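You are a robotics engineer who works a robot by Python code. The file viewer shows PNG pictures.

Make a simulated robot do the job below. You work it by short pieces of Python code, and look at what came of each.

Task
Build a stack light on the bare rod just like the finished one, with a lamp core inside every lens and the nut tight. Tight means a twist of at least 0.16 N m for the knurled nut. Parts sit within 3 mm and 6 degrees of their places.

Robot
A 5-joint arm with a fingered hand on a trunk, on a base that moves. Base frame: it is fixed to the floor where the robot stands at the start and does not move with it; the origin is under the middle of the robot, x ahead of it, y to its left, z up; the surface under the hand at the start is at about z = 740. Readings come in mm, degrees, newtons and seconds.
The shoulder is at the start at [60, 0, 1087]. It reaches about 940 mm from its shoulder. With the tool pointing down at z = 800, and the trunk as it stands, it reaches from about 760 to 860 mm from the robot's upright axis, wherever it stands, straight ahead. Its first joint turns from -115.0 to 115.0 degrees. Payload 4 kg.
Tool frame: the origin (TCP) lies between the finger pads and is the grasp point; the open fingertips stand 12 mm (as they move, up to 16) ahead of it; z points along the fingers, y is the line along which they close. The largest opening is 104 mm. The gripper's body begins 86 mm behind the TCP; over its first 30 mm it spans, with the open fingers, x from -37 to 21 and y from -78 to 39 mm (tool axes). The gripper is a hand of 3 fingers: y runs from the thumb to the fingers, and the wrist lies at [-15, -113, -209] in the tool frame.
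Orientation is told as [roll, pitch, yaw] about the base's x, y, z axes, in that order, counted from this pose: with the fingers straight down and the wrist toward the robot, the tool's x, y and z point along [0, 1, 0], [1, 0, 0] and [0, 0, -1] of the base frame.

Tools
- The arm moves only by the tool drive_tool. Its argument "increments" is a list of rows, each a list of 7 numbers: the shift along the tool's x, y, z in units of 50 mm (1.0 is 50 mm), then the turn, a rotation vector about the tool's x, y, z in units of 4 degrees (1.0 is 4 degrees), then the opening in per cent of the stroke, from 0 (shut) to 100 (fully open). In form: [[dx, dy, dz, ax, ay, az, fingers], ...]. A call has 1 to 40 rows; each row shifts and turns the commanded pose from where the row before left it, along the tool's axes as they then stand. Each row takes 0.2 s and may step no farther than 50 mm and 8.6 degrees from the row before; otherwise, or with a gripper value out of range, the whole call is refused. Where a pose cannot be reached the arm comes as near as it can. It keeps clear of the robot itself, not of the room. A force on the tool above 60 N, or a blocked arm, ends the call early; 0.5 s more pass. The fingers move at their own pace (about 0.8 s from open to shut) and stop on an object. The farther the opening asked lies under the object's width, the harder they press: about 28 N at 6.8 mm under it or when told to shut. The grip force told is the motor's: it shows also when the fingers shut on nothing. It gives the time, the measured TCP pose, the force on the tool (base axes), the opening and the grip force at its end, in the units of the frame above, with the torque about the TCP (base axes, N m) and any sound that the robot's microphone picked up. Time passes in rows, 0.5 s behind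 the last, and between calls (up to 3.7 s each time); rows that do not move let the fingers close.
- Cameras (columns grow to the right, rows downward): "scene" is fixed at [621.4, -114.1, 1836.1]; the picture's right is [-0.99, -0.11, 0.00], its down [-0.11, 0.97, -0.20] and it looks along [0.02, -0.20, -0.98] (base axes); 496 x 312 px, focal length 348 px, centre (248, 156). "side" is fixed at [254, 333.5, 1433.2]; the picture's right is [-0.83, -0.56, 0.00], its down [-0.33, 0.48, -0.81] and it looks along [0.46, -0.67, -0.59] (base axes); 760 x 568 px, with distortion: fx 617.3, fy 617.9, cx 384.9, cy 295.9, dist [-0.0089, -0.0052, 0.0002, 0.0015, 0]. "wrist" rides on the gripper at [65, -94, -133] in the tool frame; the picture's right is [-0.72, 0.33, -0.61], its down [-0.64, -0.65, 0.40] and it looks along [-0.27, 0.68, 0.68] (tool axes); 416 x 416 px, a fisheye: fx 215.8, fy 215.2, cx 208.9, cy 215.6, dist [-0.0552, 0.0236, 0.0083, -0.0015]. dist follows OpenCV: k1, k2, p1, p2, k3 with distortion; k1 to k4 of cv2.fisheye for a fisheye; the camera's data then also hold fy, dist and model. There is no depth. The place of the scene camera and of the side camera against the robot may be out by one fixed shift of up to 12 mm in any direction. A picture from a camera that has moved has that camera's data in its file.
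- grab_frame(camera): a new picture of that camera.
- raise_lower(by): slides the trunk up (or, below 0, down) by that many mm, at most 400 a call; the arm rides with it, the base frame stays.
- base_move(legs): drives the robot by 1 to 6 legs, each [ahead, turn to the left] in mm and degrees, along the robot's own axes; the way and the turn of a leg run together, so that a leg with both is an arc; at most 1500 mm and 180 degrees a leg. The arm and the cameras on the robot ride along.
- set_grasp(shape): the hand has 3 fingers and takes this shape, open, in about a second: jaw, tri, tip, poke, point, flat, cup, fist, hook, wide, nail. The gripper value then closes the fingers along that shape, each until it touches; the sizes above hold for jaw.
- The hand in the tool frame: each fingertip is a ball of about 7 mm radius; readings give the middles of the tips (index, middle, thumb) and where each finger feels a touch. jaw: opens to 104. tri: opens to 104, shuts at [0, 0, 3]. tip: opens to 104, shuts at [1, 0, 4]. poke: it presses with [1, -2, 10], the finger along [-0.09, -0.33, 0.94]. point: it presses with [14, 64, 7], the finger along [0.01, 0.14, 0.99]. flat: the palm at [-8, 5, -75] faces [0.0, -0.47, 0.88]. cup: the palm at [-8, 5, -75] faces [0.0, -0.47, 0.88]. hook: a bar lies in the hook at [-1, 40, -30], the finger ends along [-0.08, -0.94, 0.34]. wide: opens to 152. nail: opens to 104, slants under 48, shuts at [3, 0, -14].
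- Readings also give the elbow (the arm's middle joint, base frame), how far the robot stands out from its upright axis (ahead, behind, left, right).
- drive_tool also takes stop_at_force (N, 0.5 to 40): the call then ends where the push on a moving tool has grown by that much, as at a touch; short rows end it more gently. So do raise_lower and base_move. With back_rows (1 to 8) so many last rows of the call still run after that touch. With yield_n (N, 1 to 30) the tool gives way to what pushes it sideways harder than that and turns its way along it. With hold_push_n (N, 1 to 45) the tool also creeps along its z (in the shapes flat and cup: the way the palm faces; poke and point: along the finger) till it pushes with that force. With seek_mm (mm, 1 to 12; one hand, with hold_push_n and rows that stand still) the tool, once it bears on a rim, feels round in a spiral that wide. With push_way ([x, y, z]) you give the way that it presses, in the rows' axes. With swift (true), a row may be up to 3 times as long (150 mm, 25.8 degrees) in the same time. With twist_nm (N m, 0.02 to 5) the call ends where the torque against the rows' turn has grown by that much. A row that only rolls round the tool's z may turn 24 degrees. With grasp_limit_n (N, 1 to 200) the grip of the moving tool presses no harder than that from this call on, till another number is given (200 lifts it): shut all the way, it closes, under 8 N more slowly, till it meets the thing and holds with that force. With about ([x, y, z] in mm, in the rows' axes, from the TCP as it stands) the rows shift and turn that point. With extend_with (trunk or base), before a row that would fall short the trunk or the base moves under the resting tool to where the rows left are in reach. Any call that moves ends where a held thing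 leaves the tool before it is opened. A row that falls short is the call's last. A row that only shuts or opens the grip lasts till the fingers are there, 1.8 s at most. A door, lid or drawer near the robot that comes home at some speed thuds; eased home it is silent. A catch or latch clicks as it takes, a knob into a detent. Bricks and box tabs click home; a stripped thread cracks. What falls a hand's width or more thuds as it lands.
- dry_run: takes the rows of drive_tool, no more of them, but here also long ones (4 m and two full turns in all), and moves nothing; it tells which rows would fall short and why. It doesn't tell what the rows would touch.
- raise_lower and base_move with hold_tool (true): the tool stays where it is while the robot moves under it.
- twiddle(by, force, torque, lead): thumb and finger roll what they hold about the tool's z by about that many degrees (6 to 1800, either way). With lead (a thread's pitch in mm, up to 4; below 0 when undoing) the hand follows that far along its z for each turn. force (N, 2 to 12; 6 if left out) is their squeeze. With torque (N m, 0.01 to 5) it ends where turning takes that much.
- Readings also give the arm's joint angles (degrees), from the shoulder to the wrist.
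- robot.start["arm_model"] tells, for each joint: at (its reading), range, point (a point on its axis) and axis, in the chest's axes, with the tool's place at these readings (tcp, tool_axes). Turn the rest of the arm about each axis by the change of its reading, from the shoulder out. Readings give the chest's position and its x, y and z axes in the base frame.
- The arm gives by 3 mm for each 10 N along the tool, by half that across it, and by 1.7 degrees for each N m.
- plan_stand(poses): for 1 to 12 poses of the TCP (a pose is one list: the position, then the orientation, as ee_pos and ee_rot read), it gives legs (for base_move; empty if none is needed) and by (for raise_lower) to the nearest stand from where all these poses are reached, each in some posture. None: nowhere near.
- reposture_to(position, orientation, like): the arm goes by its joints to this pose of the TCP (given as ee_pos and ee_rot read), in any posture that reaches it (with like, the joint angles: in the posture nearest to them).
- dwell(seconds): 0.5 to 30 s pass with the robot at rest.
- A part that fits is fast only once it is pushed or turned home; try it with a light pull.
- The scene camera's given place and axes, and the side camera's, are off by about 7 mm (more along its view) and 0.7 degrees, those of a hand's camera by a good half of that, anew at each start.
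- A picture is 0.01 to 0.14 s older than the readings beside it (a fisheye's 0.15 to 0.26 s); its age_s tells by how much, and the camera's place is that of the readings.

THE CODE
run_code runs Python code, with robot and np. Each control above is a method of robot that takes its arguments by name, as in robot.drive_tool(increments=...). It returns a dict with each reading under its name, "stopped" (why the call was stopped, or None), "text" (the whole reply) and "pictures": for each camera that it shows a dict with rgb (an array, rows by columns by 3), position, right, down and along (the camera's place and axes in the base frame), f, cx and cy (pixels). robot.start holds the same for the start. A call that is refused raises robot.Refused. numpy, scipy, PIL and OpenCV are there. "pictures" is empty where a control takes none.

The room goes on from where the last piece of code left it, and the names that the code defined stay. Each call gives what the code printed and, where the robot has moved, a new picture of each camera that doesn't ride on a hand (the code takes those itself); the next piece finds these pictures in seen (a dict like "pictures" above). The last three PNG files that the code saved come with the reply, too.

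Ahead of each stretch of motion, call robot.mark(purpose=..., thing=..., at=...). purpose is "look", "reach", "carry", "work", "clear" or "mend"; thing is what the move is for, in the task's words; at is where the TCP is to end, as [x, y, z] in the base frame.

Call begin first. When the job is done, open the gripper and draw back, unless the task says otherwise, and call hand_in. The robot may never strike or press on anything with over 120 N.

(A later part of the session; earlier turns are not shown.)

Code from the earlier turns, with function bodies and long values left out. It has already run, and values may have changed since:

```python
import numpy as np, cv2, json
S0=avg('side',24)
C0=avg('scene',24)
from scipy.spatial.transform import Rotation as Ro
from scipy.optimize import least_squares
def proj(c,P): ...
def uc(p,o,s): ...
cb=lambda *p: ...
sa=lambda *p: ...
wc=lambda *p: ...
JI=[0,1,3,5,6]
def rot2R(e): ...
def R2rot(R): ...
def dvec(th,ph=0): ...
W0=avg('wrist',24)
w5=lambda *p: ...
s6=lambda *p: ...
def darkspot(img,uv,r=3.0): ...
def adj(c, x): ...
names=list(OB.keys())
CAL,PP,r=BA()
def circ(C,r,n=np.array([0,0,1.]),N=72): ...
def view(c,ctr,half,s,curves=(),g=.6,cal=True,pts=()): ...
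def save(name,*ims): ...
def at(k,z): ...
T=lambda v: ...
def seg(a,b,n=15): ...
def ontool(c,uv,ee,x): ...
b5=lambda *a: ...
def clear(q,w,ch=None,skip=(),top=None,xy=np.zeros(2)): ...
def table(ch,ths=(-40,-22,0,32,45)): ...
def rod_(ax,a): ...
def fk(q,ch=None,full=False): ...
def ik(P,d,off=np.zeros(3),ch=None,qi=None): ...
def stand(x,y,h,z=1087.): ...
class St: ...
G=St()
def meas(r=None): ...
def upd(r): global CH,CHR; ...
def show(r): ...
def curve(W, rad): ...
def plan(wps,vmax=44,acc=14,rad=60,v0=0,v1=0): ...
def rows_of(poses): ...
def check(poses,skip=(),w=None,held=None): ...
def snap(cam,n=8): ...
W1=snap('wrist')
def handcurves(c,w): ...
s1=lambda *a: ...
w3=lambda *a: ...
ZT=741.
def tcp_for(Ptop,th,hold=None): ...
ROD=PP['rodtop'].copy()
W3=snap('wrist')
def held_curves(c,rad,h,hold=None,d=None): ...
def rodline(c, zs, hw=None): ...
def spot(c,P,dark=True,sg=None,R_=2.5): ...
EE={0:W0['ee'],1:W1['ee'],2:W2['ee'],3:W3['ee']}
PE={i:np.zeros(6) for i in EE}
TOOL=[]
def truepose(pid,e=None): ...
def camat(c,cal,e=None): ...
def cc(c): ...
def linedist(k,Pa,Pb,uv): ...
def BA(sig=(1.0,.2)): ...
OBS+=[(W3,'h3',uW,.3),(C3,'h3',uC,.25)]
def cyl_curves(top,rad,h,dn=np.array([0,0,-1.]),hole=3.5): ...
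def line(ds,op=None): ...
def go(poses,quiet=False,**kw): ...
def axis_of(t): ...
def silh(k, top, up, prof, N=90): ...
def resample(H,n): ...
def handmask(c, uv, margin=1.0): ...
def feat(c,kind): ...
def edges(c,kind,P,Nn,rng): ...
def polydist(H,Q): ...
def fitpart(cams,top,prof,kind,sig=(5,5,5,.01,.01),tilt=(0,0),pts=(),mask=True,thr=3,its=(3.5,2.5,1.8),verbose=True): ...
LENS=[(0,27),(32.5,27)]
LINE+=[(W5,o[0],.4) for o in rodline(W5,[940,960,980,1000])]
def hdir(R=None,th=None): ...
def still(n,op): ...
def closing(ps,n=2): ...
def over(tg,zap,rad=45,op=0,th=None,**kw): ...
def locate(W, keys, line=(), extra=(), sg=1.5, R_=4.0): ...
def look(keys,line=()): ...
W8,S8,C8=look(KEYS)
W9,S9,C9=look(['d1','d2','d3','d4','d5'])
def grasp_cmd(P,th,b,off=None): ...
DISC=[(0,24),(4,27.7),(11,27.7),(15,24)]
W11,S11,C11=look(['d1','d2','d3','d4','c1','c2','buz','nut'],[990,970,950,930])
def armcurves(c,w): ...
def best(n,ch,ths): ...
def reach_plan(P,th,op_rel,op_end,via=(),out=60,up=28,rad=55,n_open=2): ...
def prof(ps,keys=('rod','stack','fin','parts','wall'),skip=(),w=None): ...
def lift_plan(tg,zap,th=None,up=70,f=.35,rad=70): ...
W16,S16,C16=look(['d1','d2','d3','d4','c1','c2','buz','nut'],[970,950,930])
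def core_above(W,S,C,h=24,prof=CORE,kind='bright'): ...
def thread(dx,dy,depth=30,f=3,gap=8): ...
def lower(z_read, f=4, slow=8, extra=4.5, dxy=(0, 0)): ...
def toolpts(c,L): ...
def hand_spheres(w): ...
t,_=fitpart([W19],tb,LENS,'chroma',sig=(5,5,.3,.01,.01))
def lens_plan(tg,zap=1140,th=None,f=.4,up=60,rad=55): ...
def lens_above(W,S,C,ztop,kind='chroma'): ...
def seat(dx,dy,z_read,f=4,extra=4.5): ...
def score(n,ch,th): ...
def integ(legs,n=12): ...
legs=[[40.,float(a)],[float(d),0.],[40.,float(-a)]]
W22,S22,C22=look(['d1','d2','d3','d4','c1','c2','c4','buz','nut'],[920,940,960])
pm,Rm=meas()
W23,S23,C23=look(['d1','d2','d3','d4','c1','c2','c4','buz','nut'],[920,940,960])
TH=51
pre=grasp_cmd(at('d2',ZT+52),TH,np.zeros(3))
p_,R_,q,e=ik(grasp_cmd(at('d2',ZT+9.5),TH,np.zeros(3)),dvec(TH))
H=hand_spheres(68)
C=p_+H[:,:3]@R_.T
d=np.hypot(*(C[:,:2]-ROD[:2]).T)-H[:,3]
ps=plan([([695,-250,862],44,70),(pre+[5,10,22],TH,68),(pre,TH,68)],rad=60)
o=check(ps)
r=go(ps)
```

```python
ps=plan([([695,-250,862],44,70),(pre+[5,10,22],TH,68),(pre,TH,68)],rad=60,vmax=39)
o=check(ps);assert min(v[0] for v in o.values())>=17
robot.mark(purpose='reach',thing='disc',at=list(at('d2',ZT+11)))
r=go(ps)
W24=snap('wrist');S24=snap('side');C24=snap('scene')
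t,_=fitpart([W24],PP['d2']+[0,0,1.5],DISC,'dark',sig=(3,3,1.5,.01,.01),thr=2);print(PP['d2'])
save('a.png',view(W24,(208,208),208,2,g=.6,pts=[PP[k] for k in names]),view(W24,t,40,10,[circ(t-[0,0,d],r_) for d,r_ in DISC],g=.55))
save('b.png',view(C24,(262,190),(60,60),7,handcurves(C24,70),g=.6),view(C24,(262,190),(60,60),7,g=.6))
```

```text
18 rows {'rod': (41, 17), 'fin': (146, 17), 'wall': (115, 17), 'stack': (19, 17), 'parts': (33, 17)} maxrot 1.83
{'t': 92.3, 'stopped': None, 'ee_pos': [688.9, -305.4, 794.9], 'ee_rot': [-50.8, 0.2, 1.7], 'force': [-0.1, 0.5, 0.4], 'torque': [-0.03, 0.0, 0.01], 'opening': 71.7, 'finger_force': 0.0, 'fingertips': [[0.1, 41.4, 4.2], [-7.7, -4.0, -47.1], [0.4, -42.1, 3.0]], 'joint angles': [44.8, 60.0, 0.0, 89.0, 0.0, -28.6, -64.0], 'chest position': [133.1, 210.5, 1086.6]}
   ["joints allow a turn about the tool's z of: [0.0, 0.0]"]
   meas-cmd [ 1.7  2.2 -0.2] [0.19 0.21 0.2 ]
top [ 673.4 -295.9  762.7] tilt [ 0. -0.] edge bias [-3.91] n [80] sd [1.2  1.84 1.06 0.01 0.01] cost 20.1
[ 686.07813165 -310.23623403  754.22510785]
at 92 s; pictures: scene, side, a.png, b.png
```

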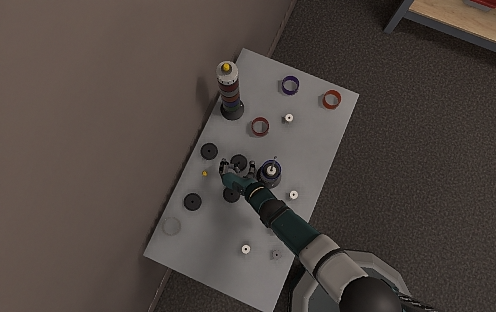

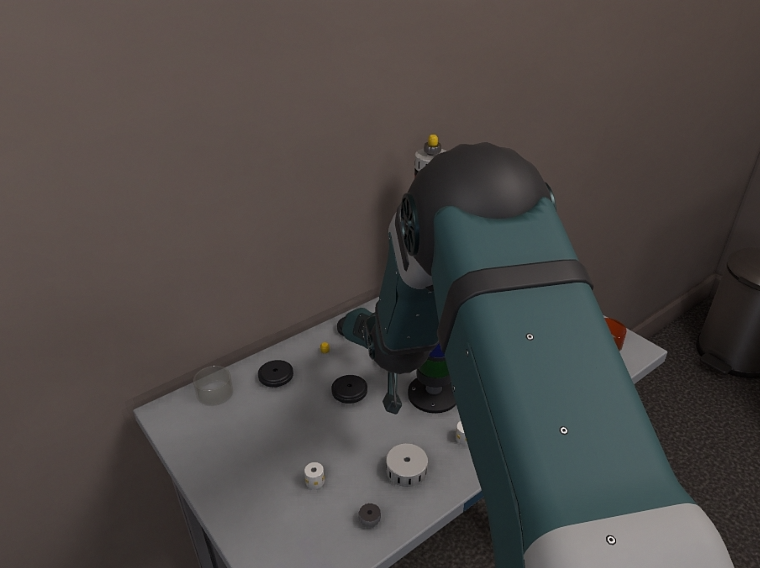

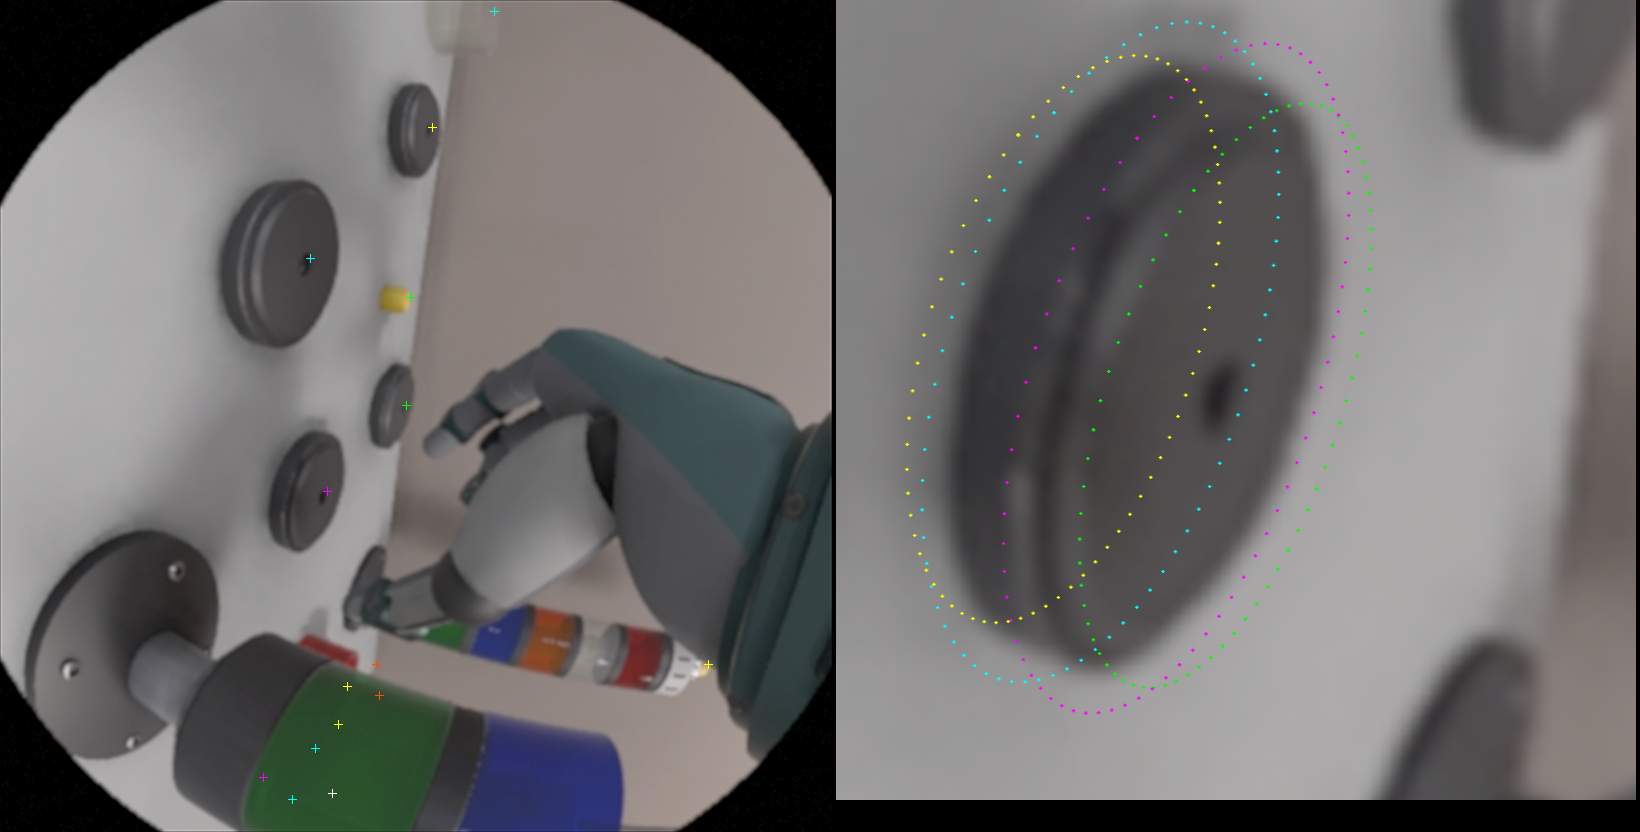

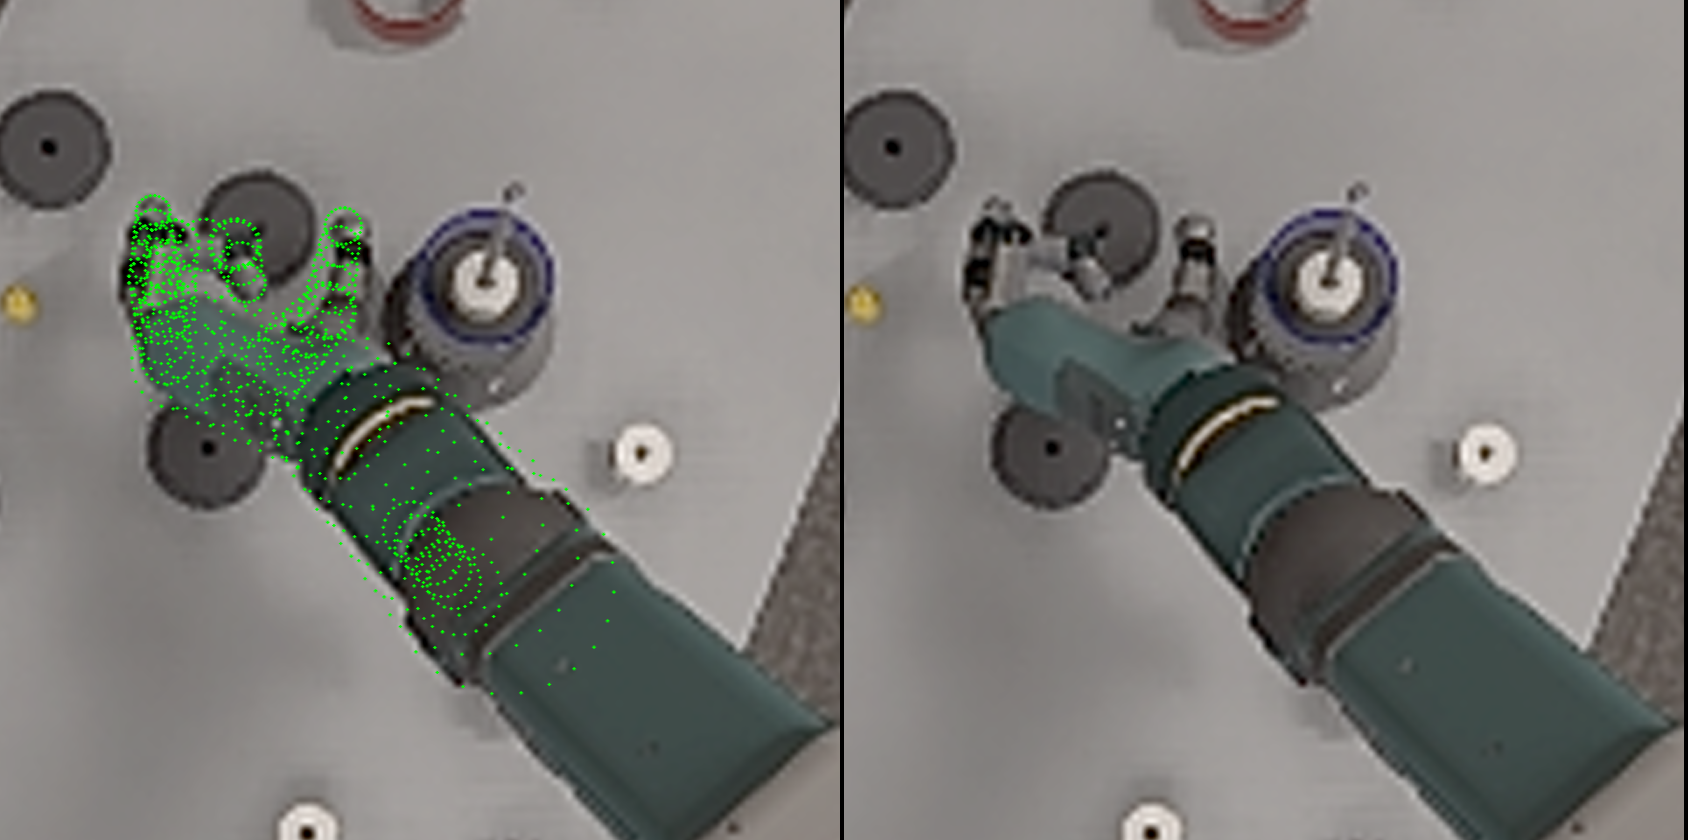

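```python
def outline_pts(c,top,prof,kind,rng=6,mask=True,thr=2.5):
    k=cc(c);P,Nn=resample(silh(k,top,np.array([0,0,1.]),prof),60);o,st=edges(c,kind,P,Nn,rng);Q=P+o[:,None]*Nn;ok=st>thr
    if mask: ok&=~handmask(c,Q)
    if ok.any(): ok&=st>.35*np.median(st[ok])
    return Q[ok]
def locate2(W,discs,spots=(),line=(),sig=(2,.3),extra=None):
    if W.get('pid') not in EE:
        W['pid']=max(EE)+1;EE[W['pid']]=W['ee'];PE[W['pid']]=np.zeros(6)
    pid=W['pid'];bias=0.
    for rng in(6,3,2):
        E=[(n,outline_pts(W,PP[n],DISC,'dark',rng)) for n in discs];E=[(n,Q) for n,Q in E if len(Q)>10]
        ob=[(k,spot(W,PP[k],sg=1.4,R_=rng)) for k in spots];ob=[(k,u) for k,u in ob if u is not None]
        ln=[o[0] for o in rodline(W,line) if abs(o[2])>1 and abs(o[1])<rng]
        def f(e):
            k=camat(W,CAL,e[:6]);r=[(polydist(silh(k,PP[n],np.array([0,0,1.]),DISC),Q)-e[6])/1.2 for n,Q in E]
            r+=[(proj(k,PP[n])[0]-u)/.35 for n,u in ob]+[[linedist(k,PP['rodtop'],PP['rodbase'],u)/.4 for u in ln]]
            if extra: r.append(extra(e[:6]))
            return np.concatenate(r+[e[:3]/sig[0],e[3:6]/sig[1],[e[6]/.5]])
        r=least_squares(f,np.r_[PE[pid],bias],loss='soft_l1');PE[pid]=r.x[:6];bias=r.x[6]
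    sd=np.sqrt(np.diag(np.linalg.pinv(r.jac.T@r.jac)))
    print('pose',pid,'err',r.x.round(2),'sd',sd[:3].round(2),'true-cmd',(truepose(pid)[0]-W['cmd'][0]).round(1),[(n,len(Q)) for n,Q in E],[n for n,u in ob],len(ln),'cost',round(r.cost,1))
    return pid
pid=locate2(W24,['d1','d2','d3','d4']);C24['pid']=S24['pid']=pid
cv=[np.vstack([circ(PP[n]-[0,0,d],r_,N=40) for d,r_ in DISC]) for n in('d1','d2','d3','d4')]+[circ(PP[n],4,N=12) for n in('d2','d3')]+[circ(PP['rodbase']-[0,0,4],27.5)]
save('a.png',view(W24,(140,200),(95,170),4.5,cv,g=.55))
pt,Rt=truepose(pid)
save('b.png',view(C24,pt,22,20,[circ(pt+Rt@np.array(v),7,N=24) for v in G.last['fingertips']]+[circ(PP['d2'],24)],g=.55))
```

```text
pose 15 err [ 2.61  1.27  0.63 -0.1  -0.17  0.1  -0.87] sd [0.32 0.25 0.26] true-cmd [4.3 3.4 0.4] [('d1', 60), ('d2', 55), ('d3', 60), ('d4', 60)] [] 0 cost 27.2
at 92 s; pictures: a.png, b.png
```

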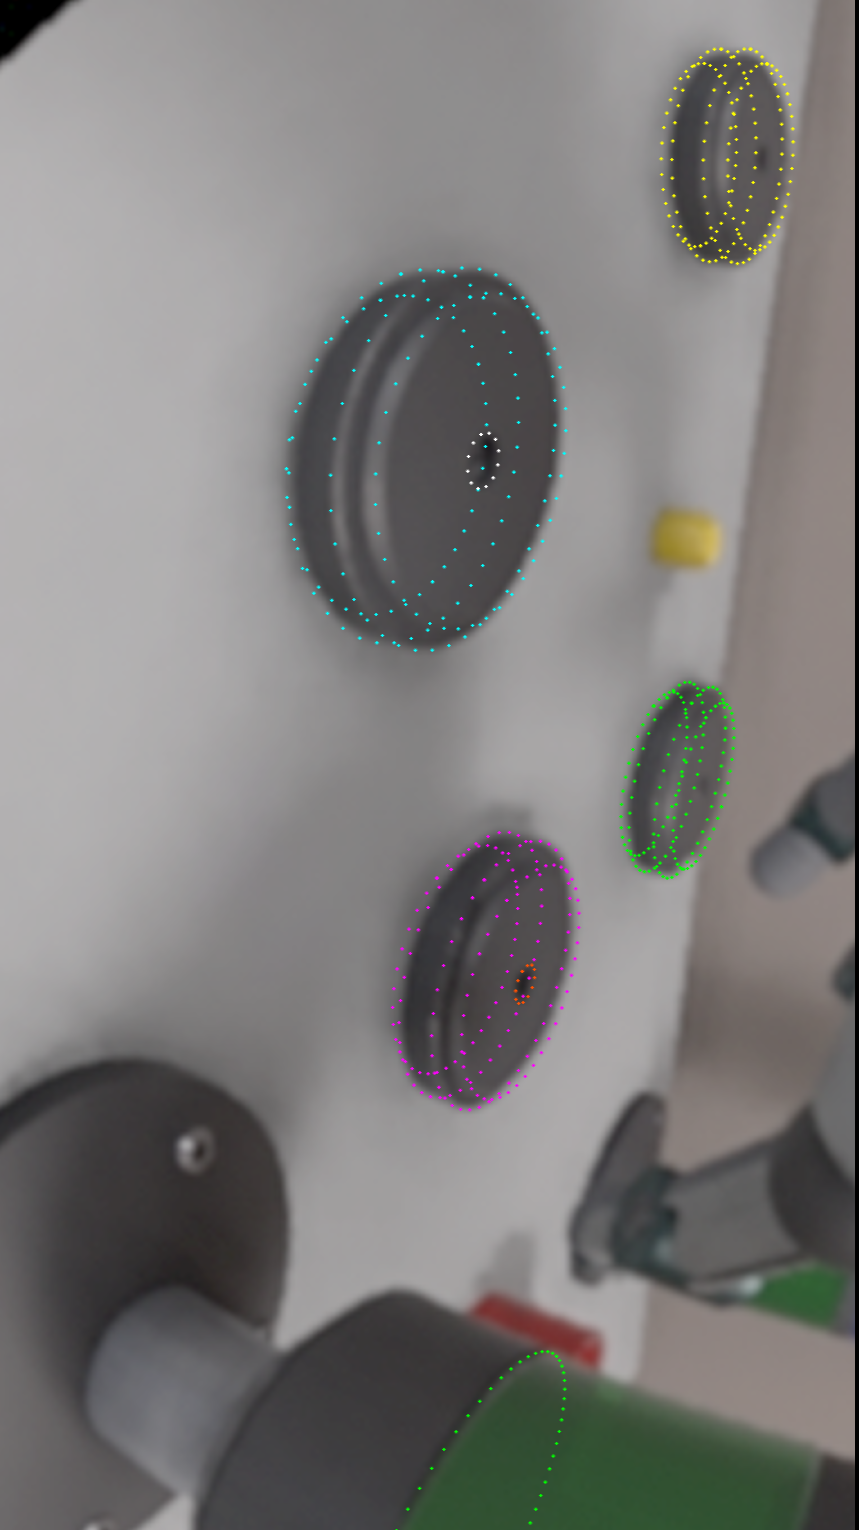

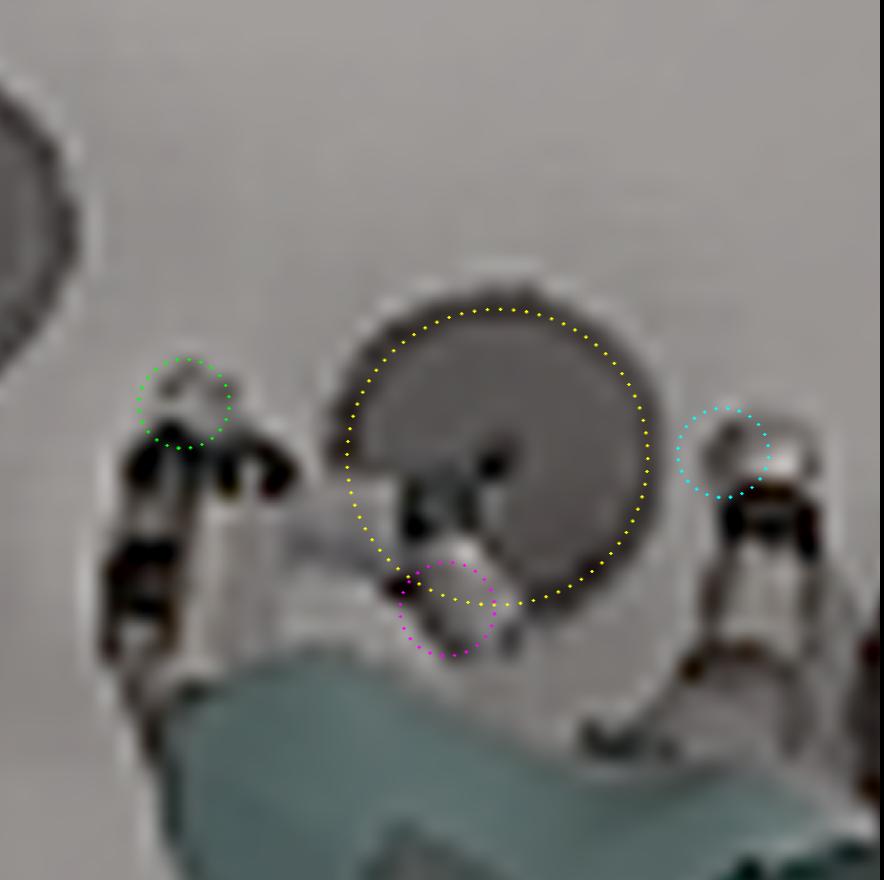

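```python
k=cc(W24)
for n in('d1','d2','d3','d4'): OBS.append((W24,n,proj(k,PP[n])[0],.3))
view(C24,pt,22,20);o=view.o[:2];ft=np.array(W24['r']['fingertips'])
TOOL+=[(C24,ft[0],uc((197,408),o,20),.4),(C24,ft[2],uc((757,462),o,20),.5)]
# further poses at which the hand camera saw the table marks
for W in(W9,W11,W16,W22,W23,W8):
    for n,u in W['ob']:
        if np.linalg.norm(proj(cc(W),PP[n])[0]-u)<.9: OBS.append((W,n,u,.4))
used={c['pid'] for c,*_ in OBS+TOOL+LINE}
EEall=dict(EE)
for j in list(EE):
    if j not in used: del EE[j]
import time;t0=time.time();PPold={k:v.copy() for k,v in PP.items()};CALold=dict(CAL)
r_=BA(sig=(.8,.15));print(time.time()-t0)
for j in EEall:
    if j not in EE: EE[j]=EEall[j]
for n in('rodtop','rodbase','d2','c1','c4','cornerA','cornerB','cornerC'): print(n,PP[n].round(1),(PP[n]-PPold[n]).round(1))
for c,Q,uv,sg in TOOL:
    pt_,Rt_=truepose(c['pid']);print(c['id'],c['pid'],(proj(cc(c),pt_+Rt_@Q)[0]-uv).round(1))
kk=adj(W0,CAL['wrist']);print('mount',W0['ee'][1].T@(kk['position']-W0['ee'][0]),W0['ee'][1].T@(adj(W0,CALold['wrist'])['position']-W0['ee'][0]))
```

```text
cost 45.24302145985999 {'side': array([-6.07,  4.04,  9.18, -0.11, -0.07,  0.06]), 'scene': array([-6.51,  0.01, -9.45, -0.05,  0.31, -0.01]), 'wrist': array([-2.4 ,  0.45,  1.75,  0.44, -0.04,  0.11])}
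0 [ 0.09 -0.06 -0.2  -0.03 -0.01  0.14]
1 [-0.15 -0.05 -0.23  0.09  0.03 -0.03]
3 [-1.77 -1.16 -0.03 -0.11  0.06  0.03]
5 [ 0.2   0.5   1.35  0.04  0.07 -0.03]
7 [-1.02 -0.53  0.29 -0.02  0.   -0.06]
8 [-0.51  0.62 -0.45  0.07 -0.05  0.1 ]
10 [ 0.16 -0.09 -0.19 -0.02 -0.01 -0.01]
11 [-0.25 -0.21 -0.23 -0.03  0.09 -0.06]
13 [ 1.42 -0.14  0.15  0.03 -0.15 -0.27]
14 [ 0.24  0.35  0.35  0.01 -0.07  0.04]
15 [ 1.3   0.42 -0.18 -0.04  0.03 -0.  ]
7.976494789123535
rodtop [ 586.8 -280.6 1049.6] [ 0.5 -1.5 -0.8]
rodbase [ 586.8 -280.6  802.6] [ 0.5 -1.5 -1. ]
d2 [ 686.6 -312.2  753.2] [ 0.5 -2.  -1.1]
c1 [634.6 -49.4 763.8] [ 1.2 -1.4 -1.1]
c4 [ 540.4 -476.1  763.8] [ 0.1 -2.  -1.1]
cornerA [ 719.2 -720.6  738.4] [-0.3 -2.8 -1. ]
cornerB [945.1   3.2 738.4] [ 1.5 -2.2 -1. ]
cornerC [ 311.9 -587.5  738.4] [-0.5 -1.3 -1. ]
side 0 [0.3 0.3]
side 0 [-0.6  0.1]
side 0 [ 0.2 -0.5]
wrist 0 [ 0.6 -0.1]
wrist 0 [-0.4  0.1]
side 1 [-0.4  0.6]
side 1 [ 0.2 -0.9]
wrist 1 [-1.3  0.9]
wrist 1 [-0.8  0.8]
scene 15 [-0.1  0.2]
scene 15 [-1.1 -0.1]
mount [  65.40143563  -92.94801365 -129.44856036] [  65.66296     -94.38033436 -130.32986941]
at 92 s; pictures: none, as the robot has not moved
```

```python
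for k_ in('green','orange','red','blue'):
    if k_ in('orange','red'):
        t_,_=fitpart([S0,C0,W3] if k_=='orange' else [S0,C0,W1],PP[k_],LENS,'chroma',mask=False);globals()['L_'+k_]=t_
pt,Rt=truepose(W24['pid']);b=pt-G.p
PINCH=np.array([.3,-1.5,3.4])
tg=grasp_cmd(at('d2',750),TH,b);print(b,tg)
def touch_and_close(tg,op,lift=1.2,limit=12,start=7,beyond=4,f=2):
    # quick to a few mm above, then slowly till the tips feel the table, ease up, shut
    zs=[np.r_[tg[:2],z] for z in np.arange(tg[2]+start-2,tg[2]-beyond-.1,-1.5)]
    r=go(plan([(np.r_[tg[:2],min(G.p[2]-8,tg[2]+start+14)],(G.th,G.ph),op),(tg+[0,0,start],(G.th,G.ph),op)],acc=11),quiet=True)
    ps=line([z-G.p for z in zs]);rows=rows_of(ps);Rl=ps[-1][1]
    rows+=[[*map(float,Rl.T@np.array([0,0,lift])/50),0,0,0,float(op)],[0,0,0,0,0,0,0.],[0,0,0,0,0,0,0.]]
    b=meas()[0]-G.p
    r=robot.drive_tool(increments=rows,stop_at_force=f,back_rows=3,grasp_limit_n=limit);upd(r);show(r)
    G.p,G.R,_,_=ik(np.r_[tg[:2],meas()[0][2]-b[2]],dvec(G.th,G.ph),qi=ps[-1][3]);G.op=0
    return r
r=touch_and_close(tg,66)
W25=snap('wrist');C25=snap('scene');pid=locate2(W25,['d1','d3','d4']);C25['pid']=pid
t,tl=fitpart([W25,C25],PP['d2'],DISC,'dark',sig=(3,3,.3,.01,.01),thr=2)
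pt,Rt=truepose(pid);G.hold=Rt.T@(t-pt);print(G.hold,t-pt);zpick=meas()[0][2]
cv=[circ(t-[0,0,d],r_) for d,r_ in DISC]
save('a.png',view(W25,t,55,7,cv,g=.55),view(C25,t,22,17,cv[:2],g=.55))
```

```text
top [ 406.2 -555.5  771.8] tilt [ 0. -0.] edge bias [-0.02  0.02 -0.59] n [80, 80, 80] sd [0.14 0.39 0.38 0.01 0.01] cost 28.6
top [ 631.4 -437.2  770.9] tilt [ 0. -0.] edge bias [-0.1   0.19 -0.36] n [80, 80, 78] sd [0.21 0.33 0.41 0.01 0.01] cost 36.9
[ 2.99407269  2.58109901 -0.41747188] [ 685.05953284 -312.32542346  752.79030499]
   meas-cmd [ 1.1  2.3 -0.7] [0.19 0.4  0.09]
{'t': 96.6, 'stopped': None, 'ee_pos': [685.0, -309.8, 749.7], 'ee_rot': [-50.9, 0.3, 1.3], 'force': [-0.1, -0.4, 0.9], 'torque': [-0.03, -0.04, -0.01], 'opening': 53.8, 'finger_force': 2.2, 'fingertips': [[-0.4, 32.1, 3.8], [-8.5, -3.3, -47.0], [-0.6, -35.7, 2.9]], 'joint angles': [45.3, 66.4, 0.0, 85.1, 0.0, -31.1, -64.2], 'chest position': [133.0, 210.6, 1086.7]}
   ['mean force: [-0.04, -0.2, 0.72]', 'touch: [[0.8, 29.7, 8.2], -, [1.9, -30.7, 4.0]]', "joints allow a turn about the tool's z of: [0.0, 0.0]", 'a touch in row 8; it went on from row 9']
pose 16 err [-0.54  1.29 -0.59 -0.11 -0.23  0.02 -0.98] sd [0.78 0.34 0.35] true-cmd [-0.6  3.8 -1.3] [('d1', 18), ('d3', 53), ('d4', 60)] [] 0 cost 20.4
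top [ 682.9 -312.7  753. ] tilt [-0.  0.] edge bias [-1.13 -0.08] n [50, 40] sd [0.39 0.63 0.16 0.01 0.01] cost 10.2
[-5.66664703 -1.66237737  0.74233634] [-1.56188807 -4.17900011  3.93978604]
at 97 s; pictures: scene, side, a.png
```

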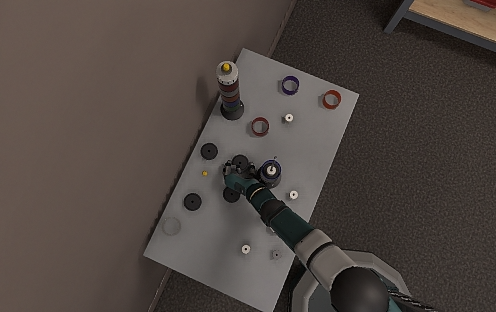

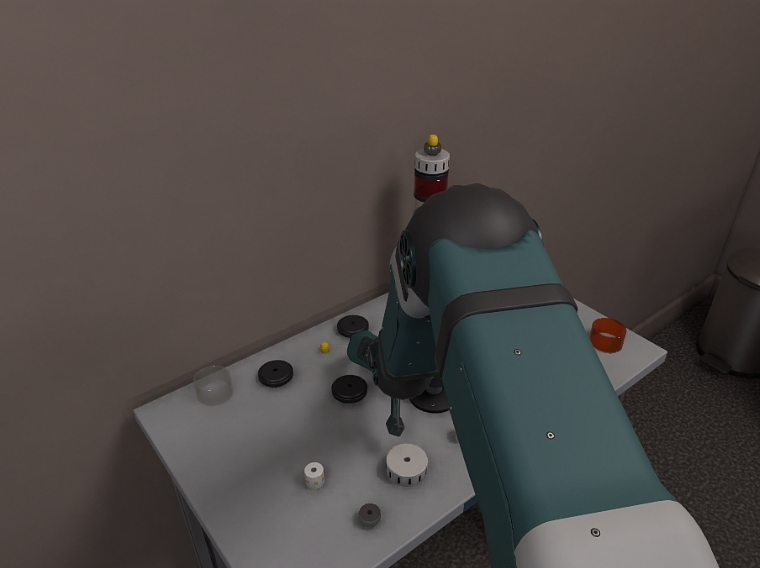

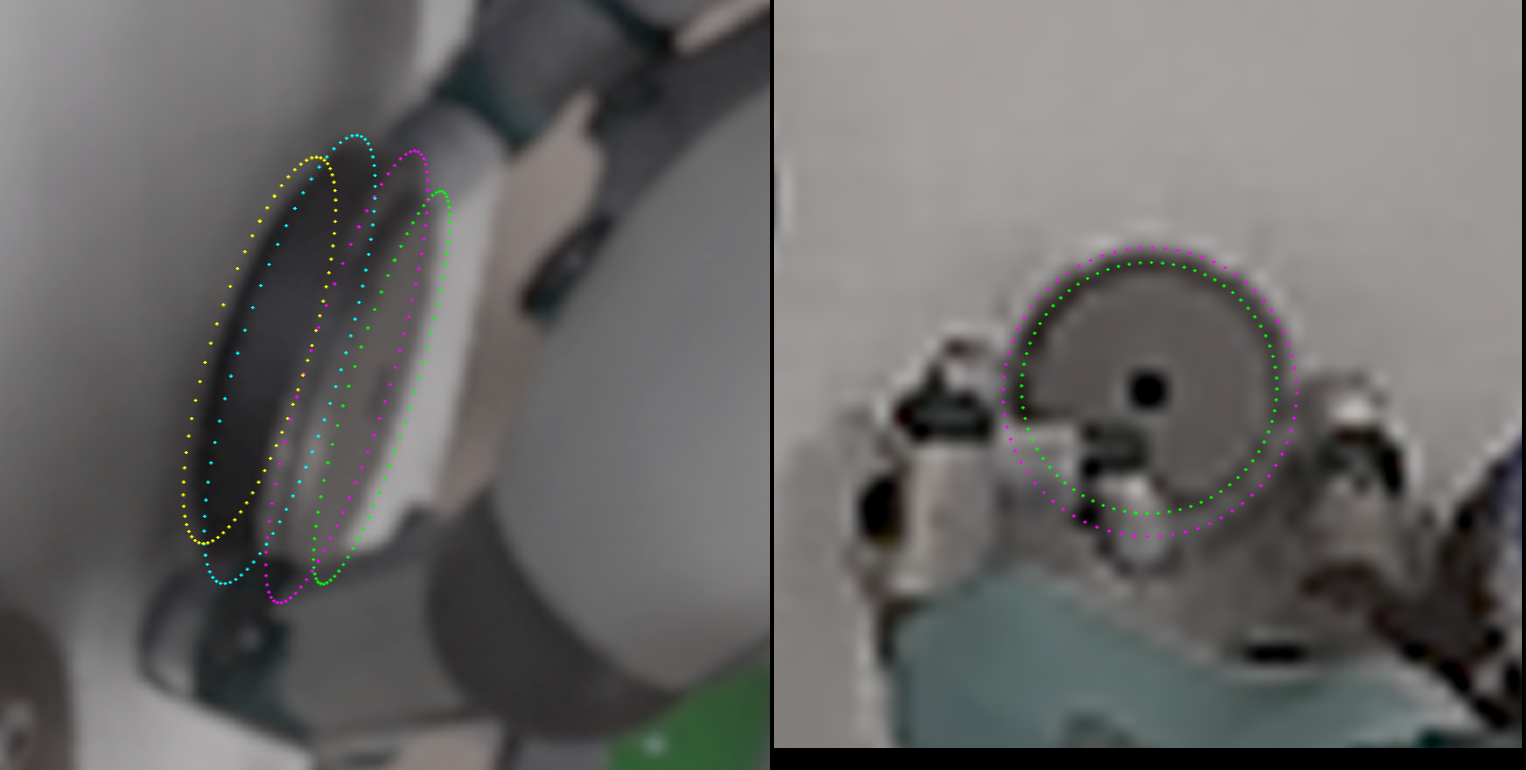

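```python
r=go(still(2,0.),grasp_limit_n=12)
W25=snap('wrist');C25=snap('scene');pid=locate2(W25,['d3','d4']);C25['pid']=pid
t,tl=fitpart([W25,C25],t,DISC,'dark',sig=(3,3,1,2,2),thr=2)
pt,Rt=truepose(pid);G.hold=Rt.T@(t-pt);print(G.hold,t-pt);zpick=meas()[0][2]
up=axis_of(tl);cv=[circ(t-up*d,r_,up) for d,r_ in DISC]
save('a.png',view(W25,t,55,7,cv,g=.55),view(C25,t,22,17,cv[:2],g=.55))
```

```text
{'t': 97.5, 'stopped': None, 'ee_pos': [684.9, -309.9, 749.6], 'ee_rot': [-50.8, 0.3, 1.3], 'force': [0.7, 0.2, 1.5], 'torque': [-0.04, 0.01, -0.03], 'opening': 49.1, 'finger_force': 12.0, 'fingertips': [[-0.6, 30.5, 3.8], [-9.1, -2.5, -54.3], [0.5, -34.1, 3.5]], 'joint angles': [45.3, 66.4, 0.0, 85.2, 0.0, -31.1, -64.2], 'chest position': [133.0, 210.6, 1086.6]}
   ['mean force: [0.38, -0.14, 0.97]', 'touch: [[0.8, 25.5, 4.6], -, [0.3, -28.9, 2.9]]', "joints allow a turn about the tool's z of: [0.0, 0.0]"]
   meas-cmd [-0.2  2.4 -0.8] [0.19 0.3  0.19]
pose 17 err [-0.11  1.12  0.13 -0.38 -0.34  0.2  -0.99] sd [1.01 0.37 0.67] true-cmd [-0.3  3.5 -0.7] [('d3', 53), ('d4', 60)] [] 0 cost 17.7
top [ 682.7 -312.2  753.5] tilt [-0.6  0.4] edge bias [-1.32 -0.09] n [48, 39] sd [0.46 0.89 0.21 0.84 0.76] cost 10.6
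[-5.08265329 -2.13331741  0.27329037] [-2.04584867 -3.45361338  3.78763159]
at 97 s; pictures: scene, side, a.png
```

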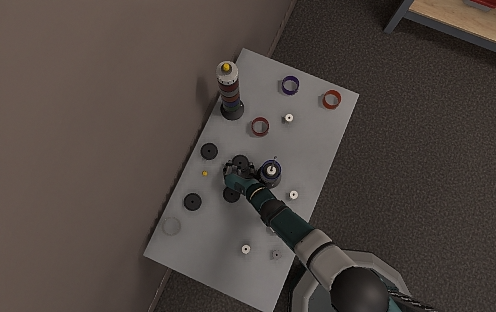

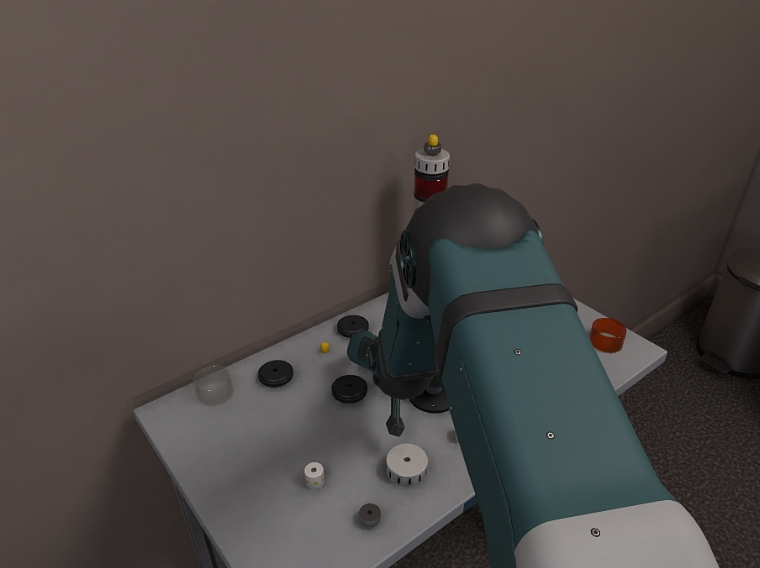

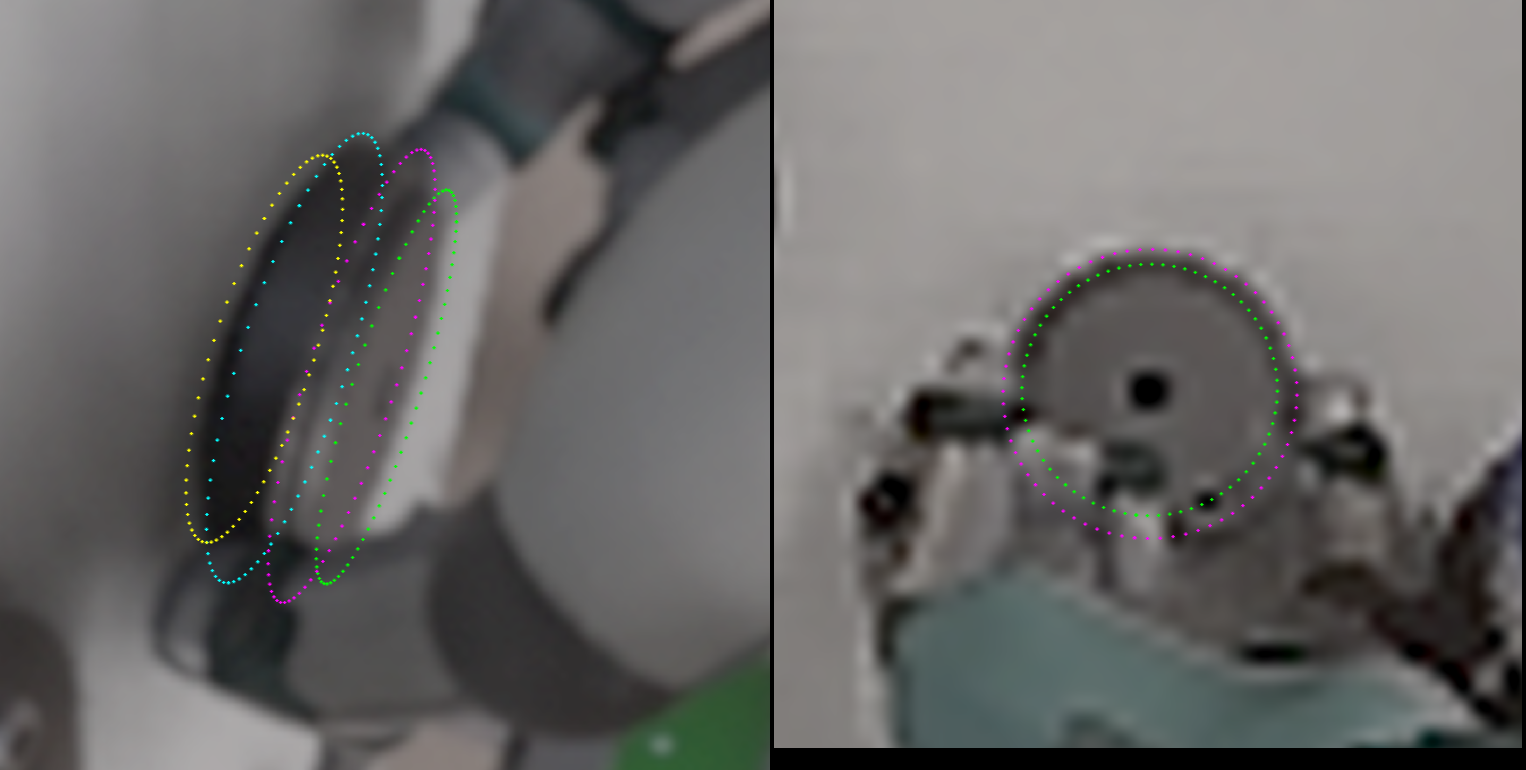

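```python
G.gone.add('d2');G.op=0
b=np.array([.6,3.,-.7])
tg=tcp_for(ROD+[0,0,2+15+10],TH)-b;print(tg)
ps=plan([(G.p+[4,4,120],TH,0),(np.r_[G.p[:2]+[-4,6],1105],TH,0),(tg,TH,0)],rad=60)
o=check(ps,w=49,held=(28,11));prof(ps[:4],w=49)
assert min(v[0] for v in o.values())>=9
robot.mark(purpose='carry',thing='disc',at=[float(tg[0]),float(tg[1]),878.])
r=go(ps)
W26=snap('wrist');S26=snap('side');C26=snap('scene')
pm,Rm=meas();t0=pm+Rm@G.hold;print(t0-ROD)
cv=[circ(t0-[0,0,d],r_) for d,r_ in DISC]+[np.linspace(ROD,ROD-[0,0,150],60)]
save('a.png',view(W26,(208,208),208,2,g=.6,pts=[PP[k] for k in names]),view(W26,t0-[0,0,20],55,7,cv,g=.55))
save('b.png',view(C26,t0,22,17,cv[:2]+cv[4:],g=.55),view(S26,t0,40,9,cv,g=.55))
```

```text
[ 588.47068093 -280.28503463 1073.53181363]
13 rows {'rod': (21, 10), 'fin': (143, 0), 'wall': (124, 3), 'stack': (13, 0), 'parts': (18, 0), 'held-rod': (11, 12), 'held-fin': (129, 0)} maxrot 0.37
[ 685. -312.  757.] 51 0 {'rod': 38, 'stack': 13, 'parts': 18}
[ 686. -311.  778.] 51 0 {'rod': 38, 'stack': 13, 'parts': 36}
[ 687. -310.  812.] 51 0 {'rod': 40, 'stack': 24}
[ 688. -309.  855.] 51 0 {'rod': 41, 'stack': 27}
{'t': 100.5, 'stopped': None, 'ee_pos': [588.3, -278.9, 1073.6], 'ee_rot': [-50.7, 0.2, -3.0], 'force': [-0.9, -0.4, 0.0], 'torque': [-0.01, 0.01, 0.01], 'opening': 49.1, 'finger_force': 12.3, 'fingertips': [[-0.6, 30.5, 3.8], [-9.1, -3.1, -58.1], [0.5, -34.1, 3.5]], 'joint angles': [49.4, 17.0, 0.0, 109.9, 0.0, -6.3, -64.0], 'chest position': [133.0, 210.6, 1086.6]}
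   ['touch: [[0.3, 26.0, 3.5], -, [0.8, -28.8, 1.7]]', "joints allow a turn about the tool's z of: [0.0, 0.0]"]
   meas-cmd [-0.2  1.4  0.1] [0.31 0.18 0.01]
[-0.77045807 -1.62707773 27.75769845]
at 101 s; pictures: scene, side, a.png, b.png
```

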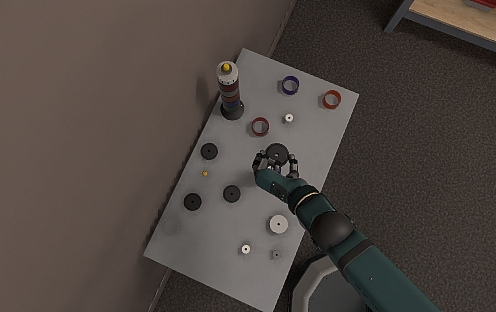

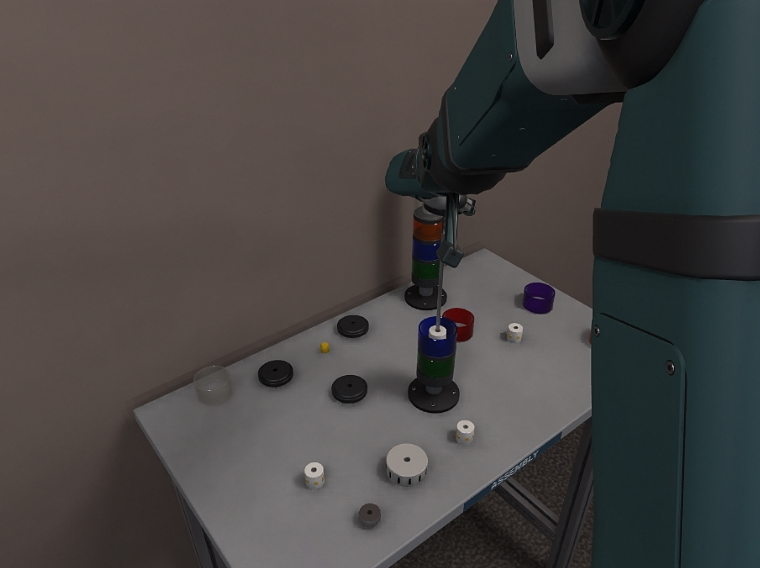

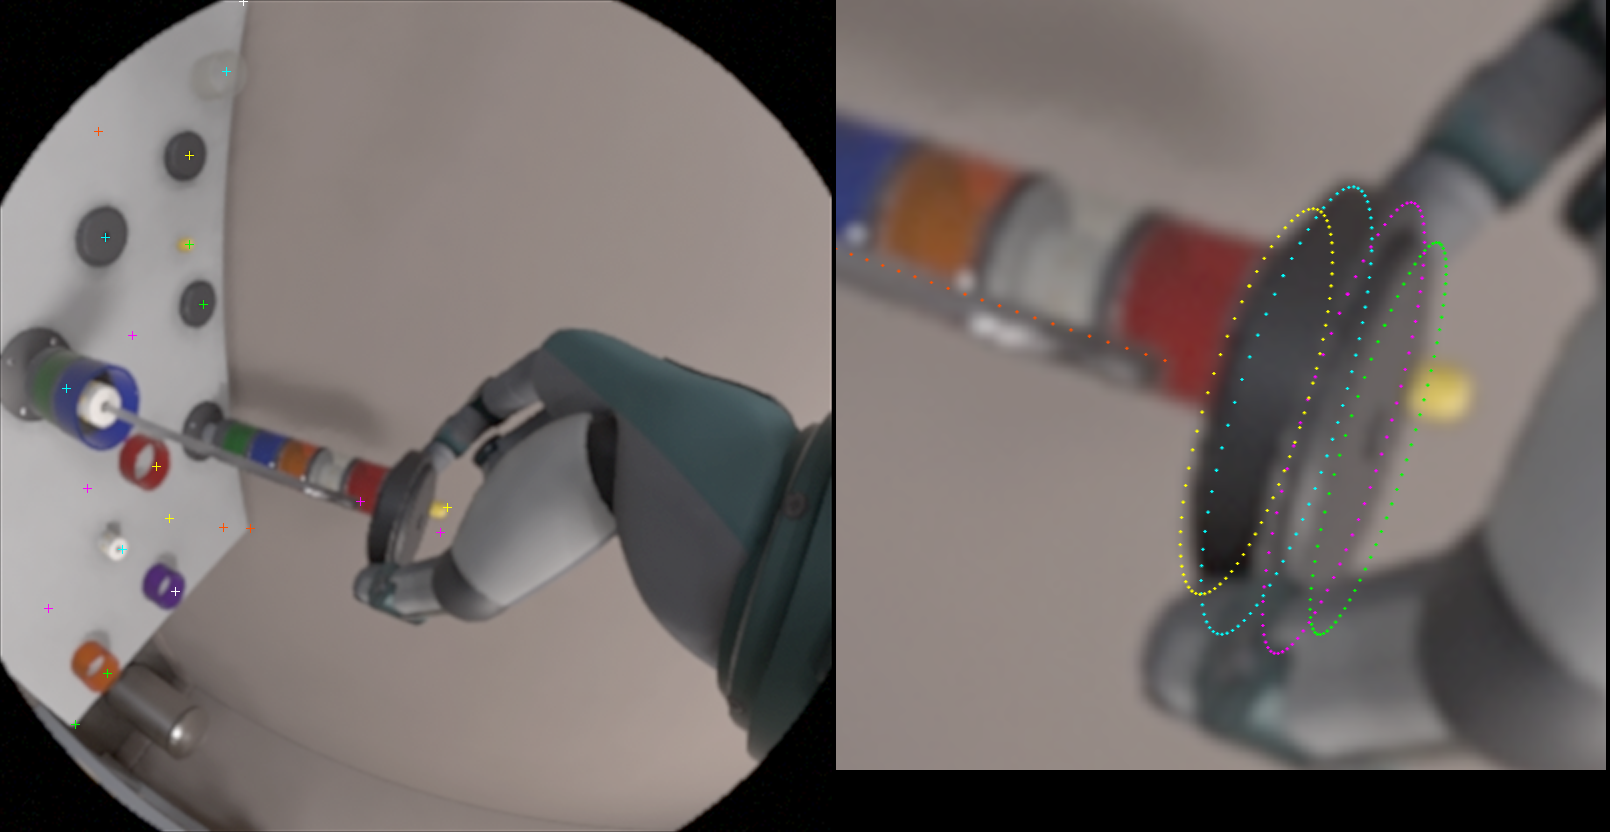

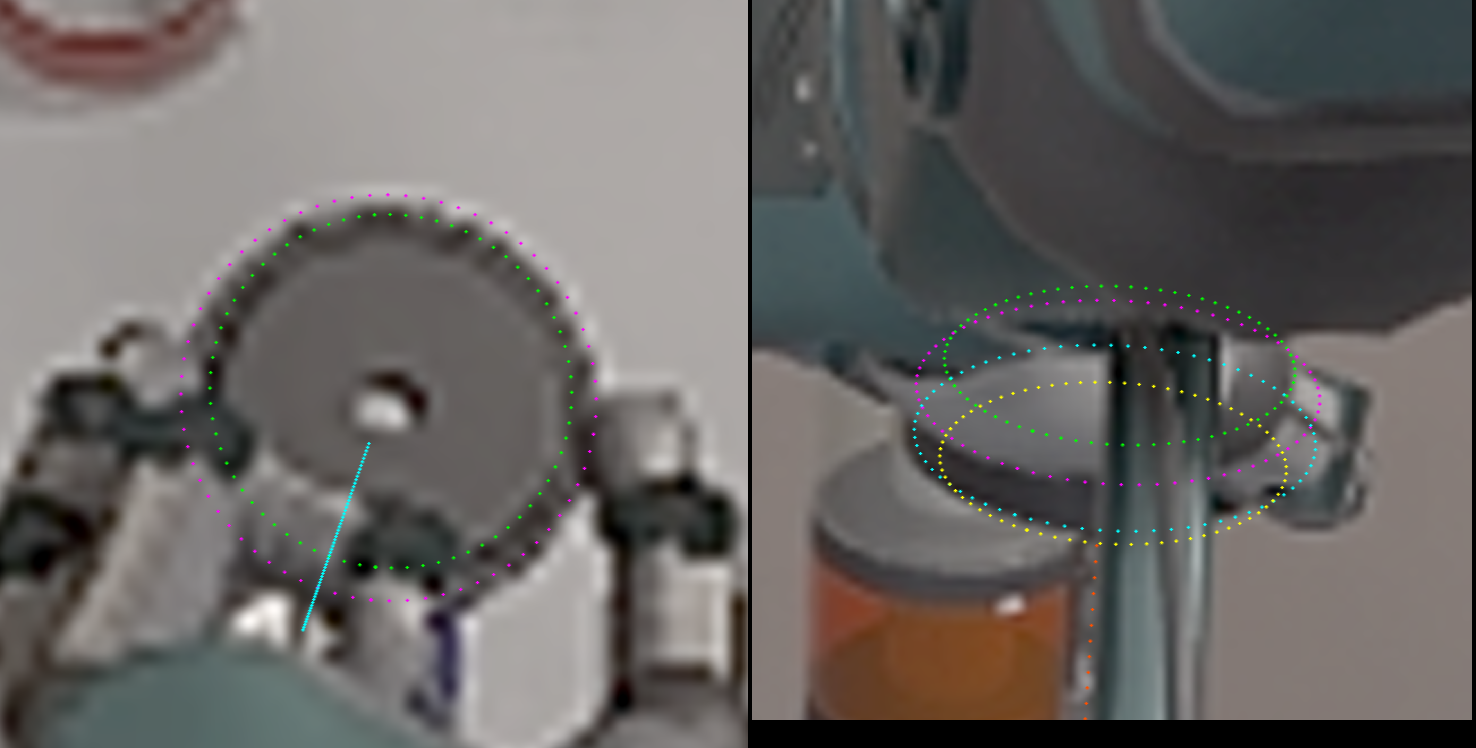

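```python
ok=thread(-.3,.2,34)
W27=snap('wrist');C27=snap('scene')
save('a.png',view(W27,ROD,55,7,g=.55),view(C27,ROD,22,17,g=.55))
```

```text
{'t': 102.7, 'stopped': None, 'ee_pos': [588.8, -278.3, 1037.6], 'ee_rot': [-50.7, 0.3, -3.0], 'force': [-0.7, -0.4, -0.8], 'torque': [0.04, 0.02, 0.01], 'opening': 49.1, 'finger_force': 11.8, 'fingertips': [[-0.6, 30.5, 3.8], [-9.1, -3.1, -58.1], [0.5, -34.1, 3.5]], 'joint angles': [49.4, 20.2, 0.0, 111.6, 0.0, -11.2, -64.0], 'chest position': [133.1, 210.5, 1086.6]}
   ['touch: [[-0.2, 25.9, 3.9], -, [0.0, -29.1, 2.6]]', "joints allow a turn about the tool's z of: [0.0, 0.0]"]
   meas-cmd [ 0.6  1.8 -1.9] [0.32 0.28 0.02]
at 103 s; pictures: scene, side, a.png
```

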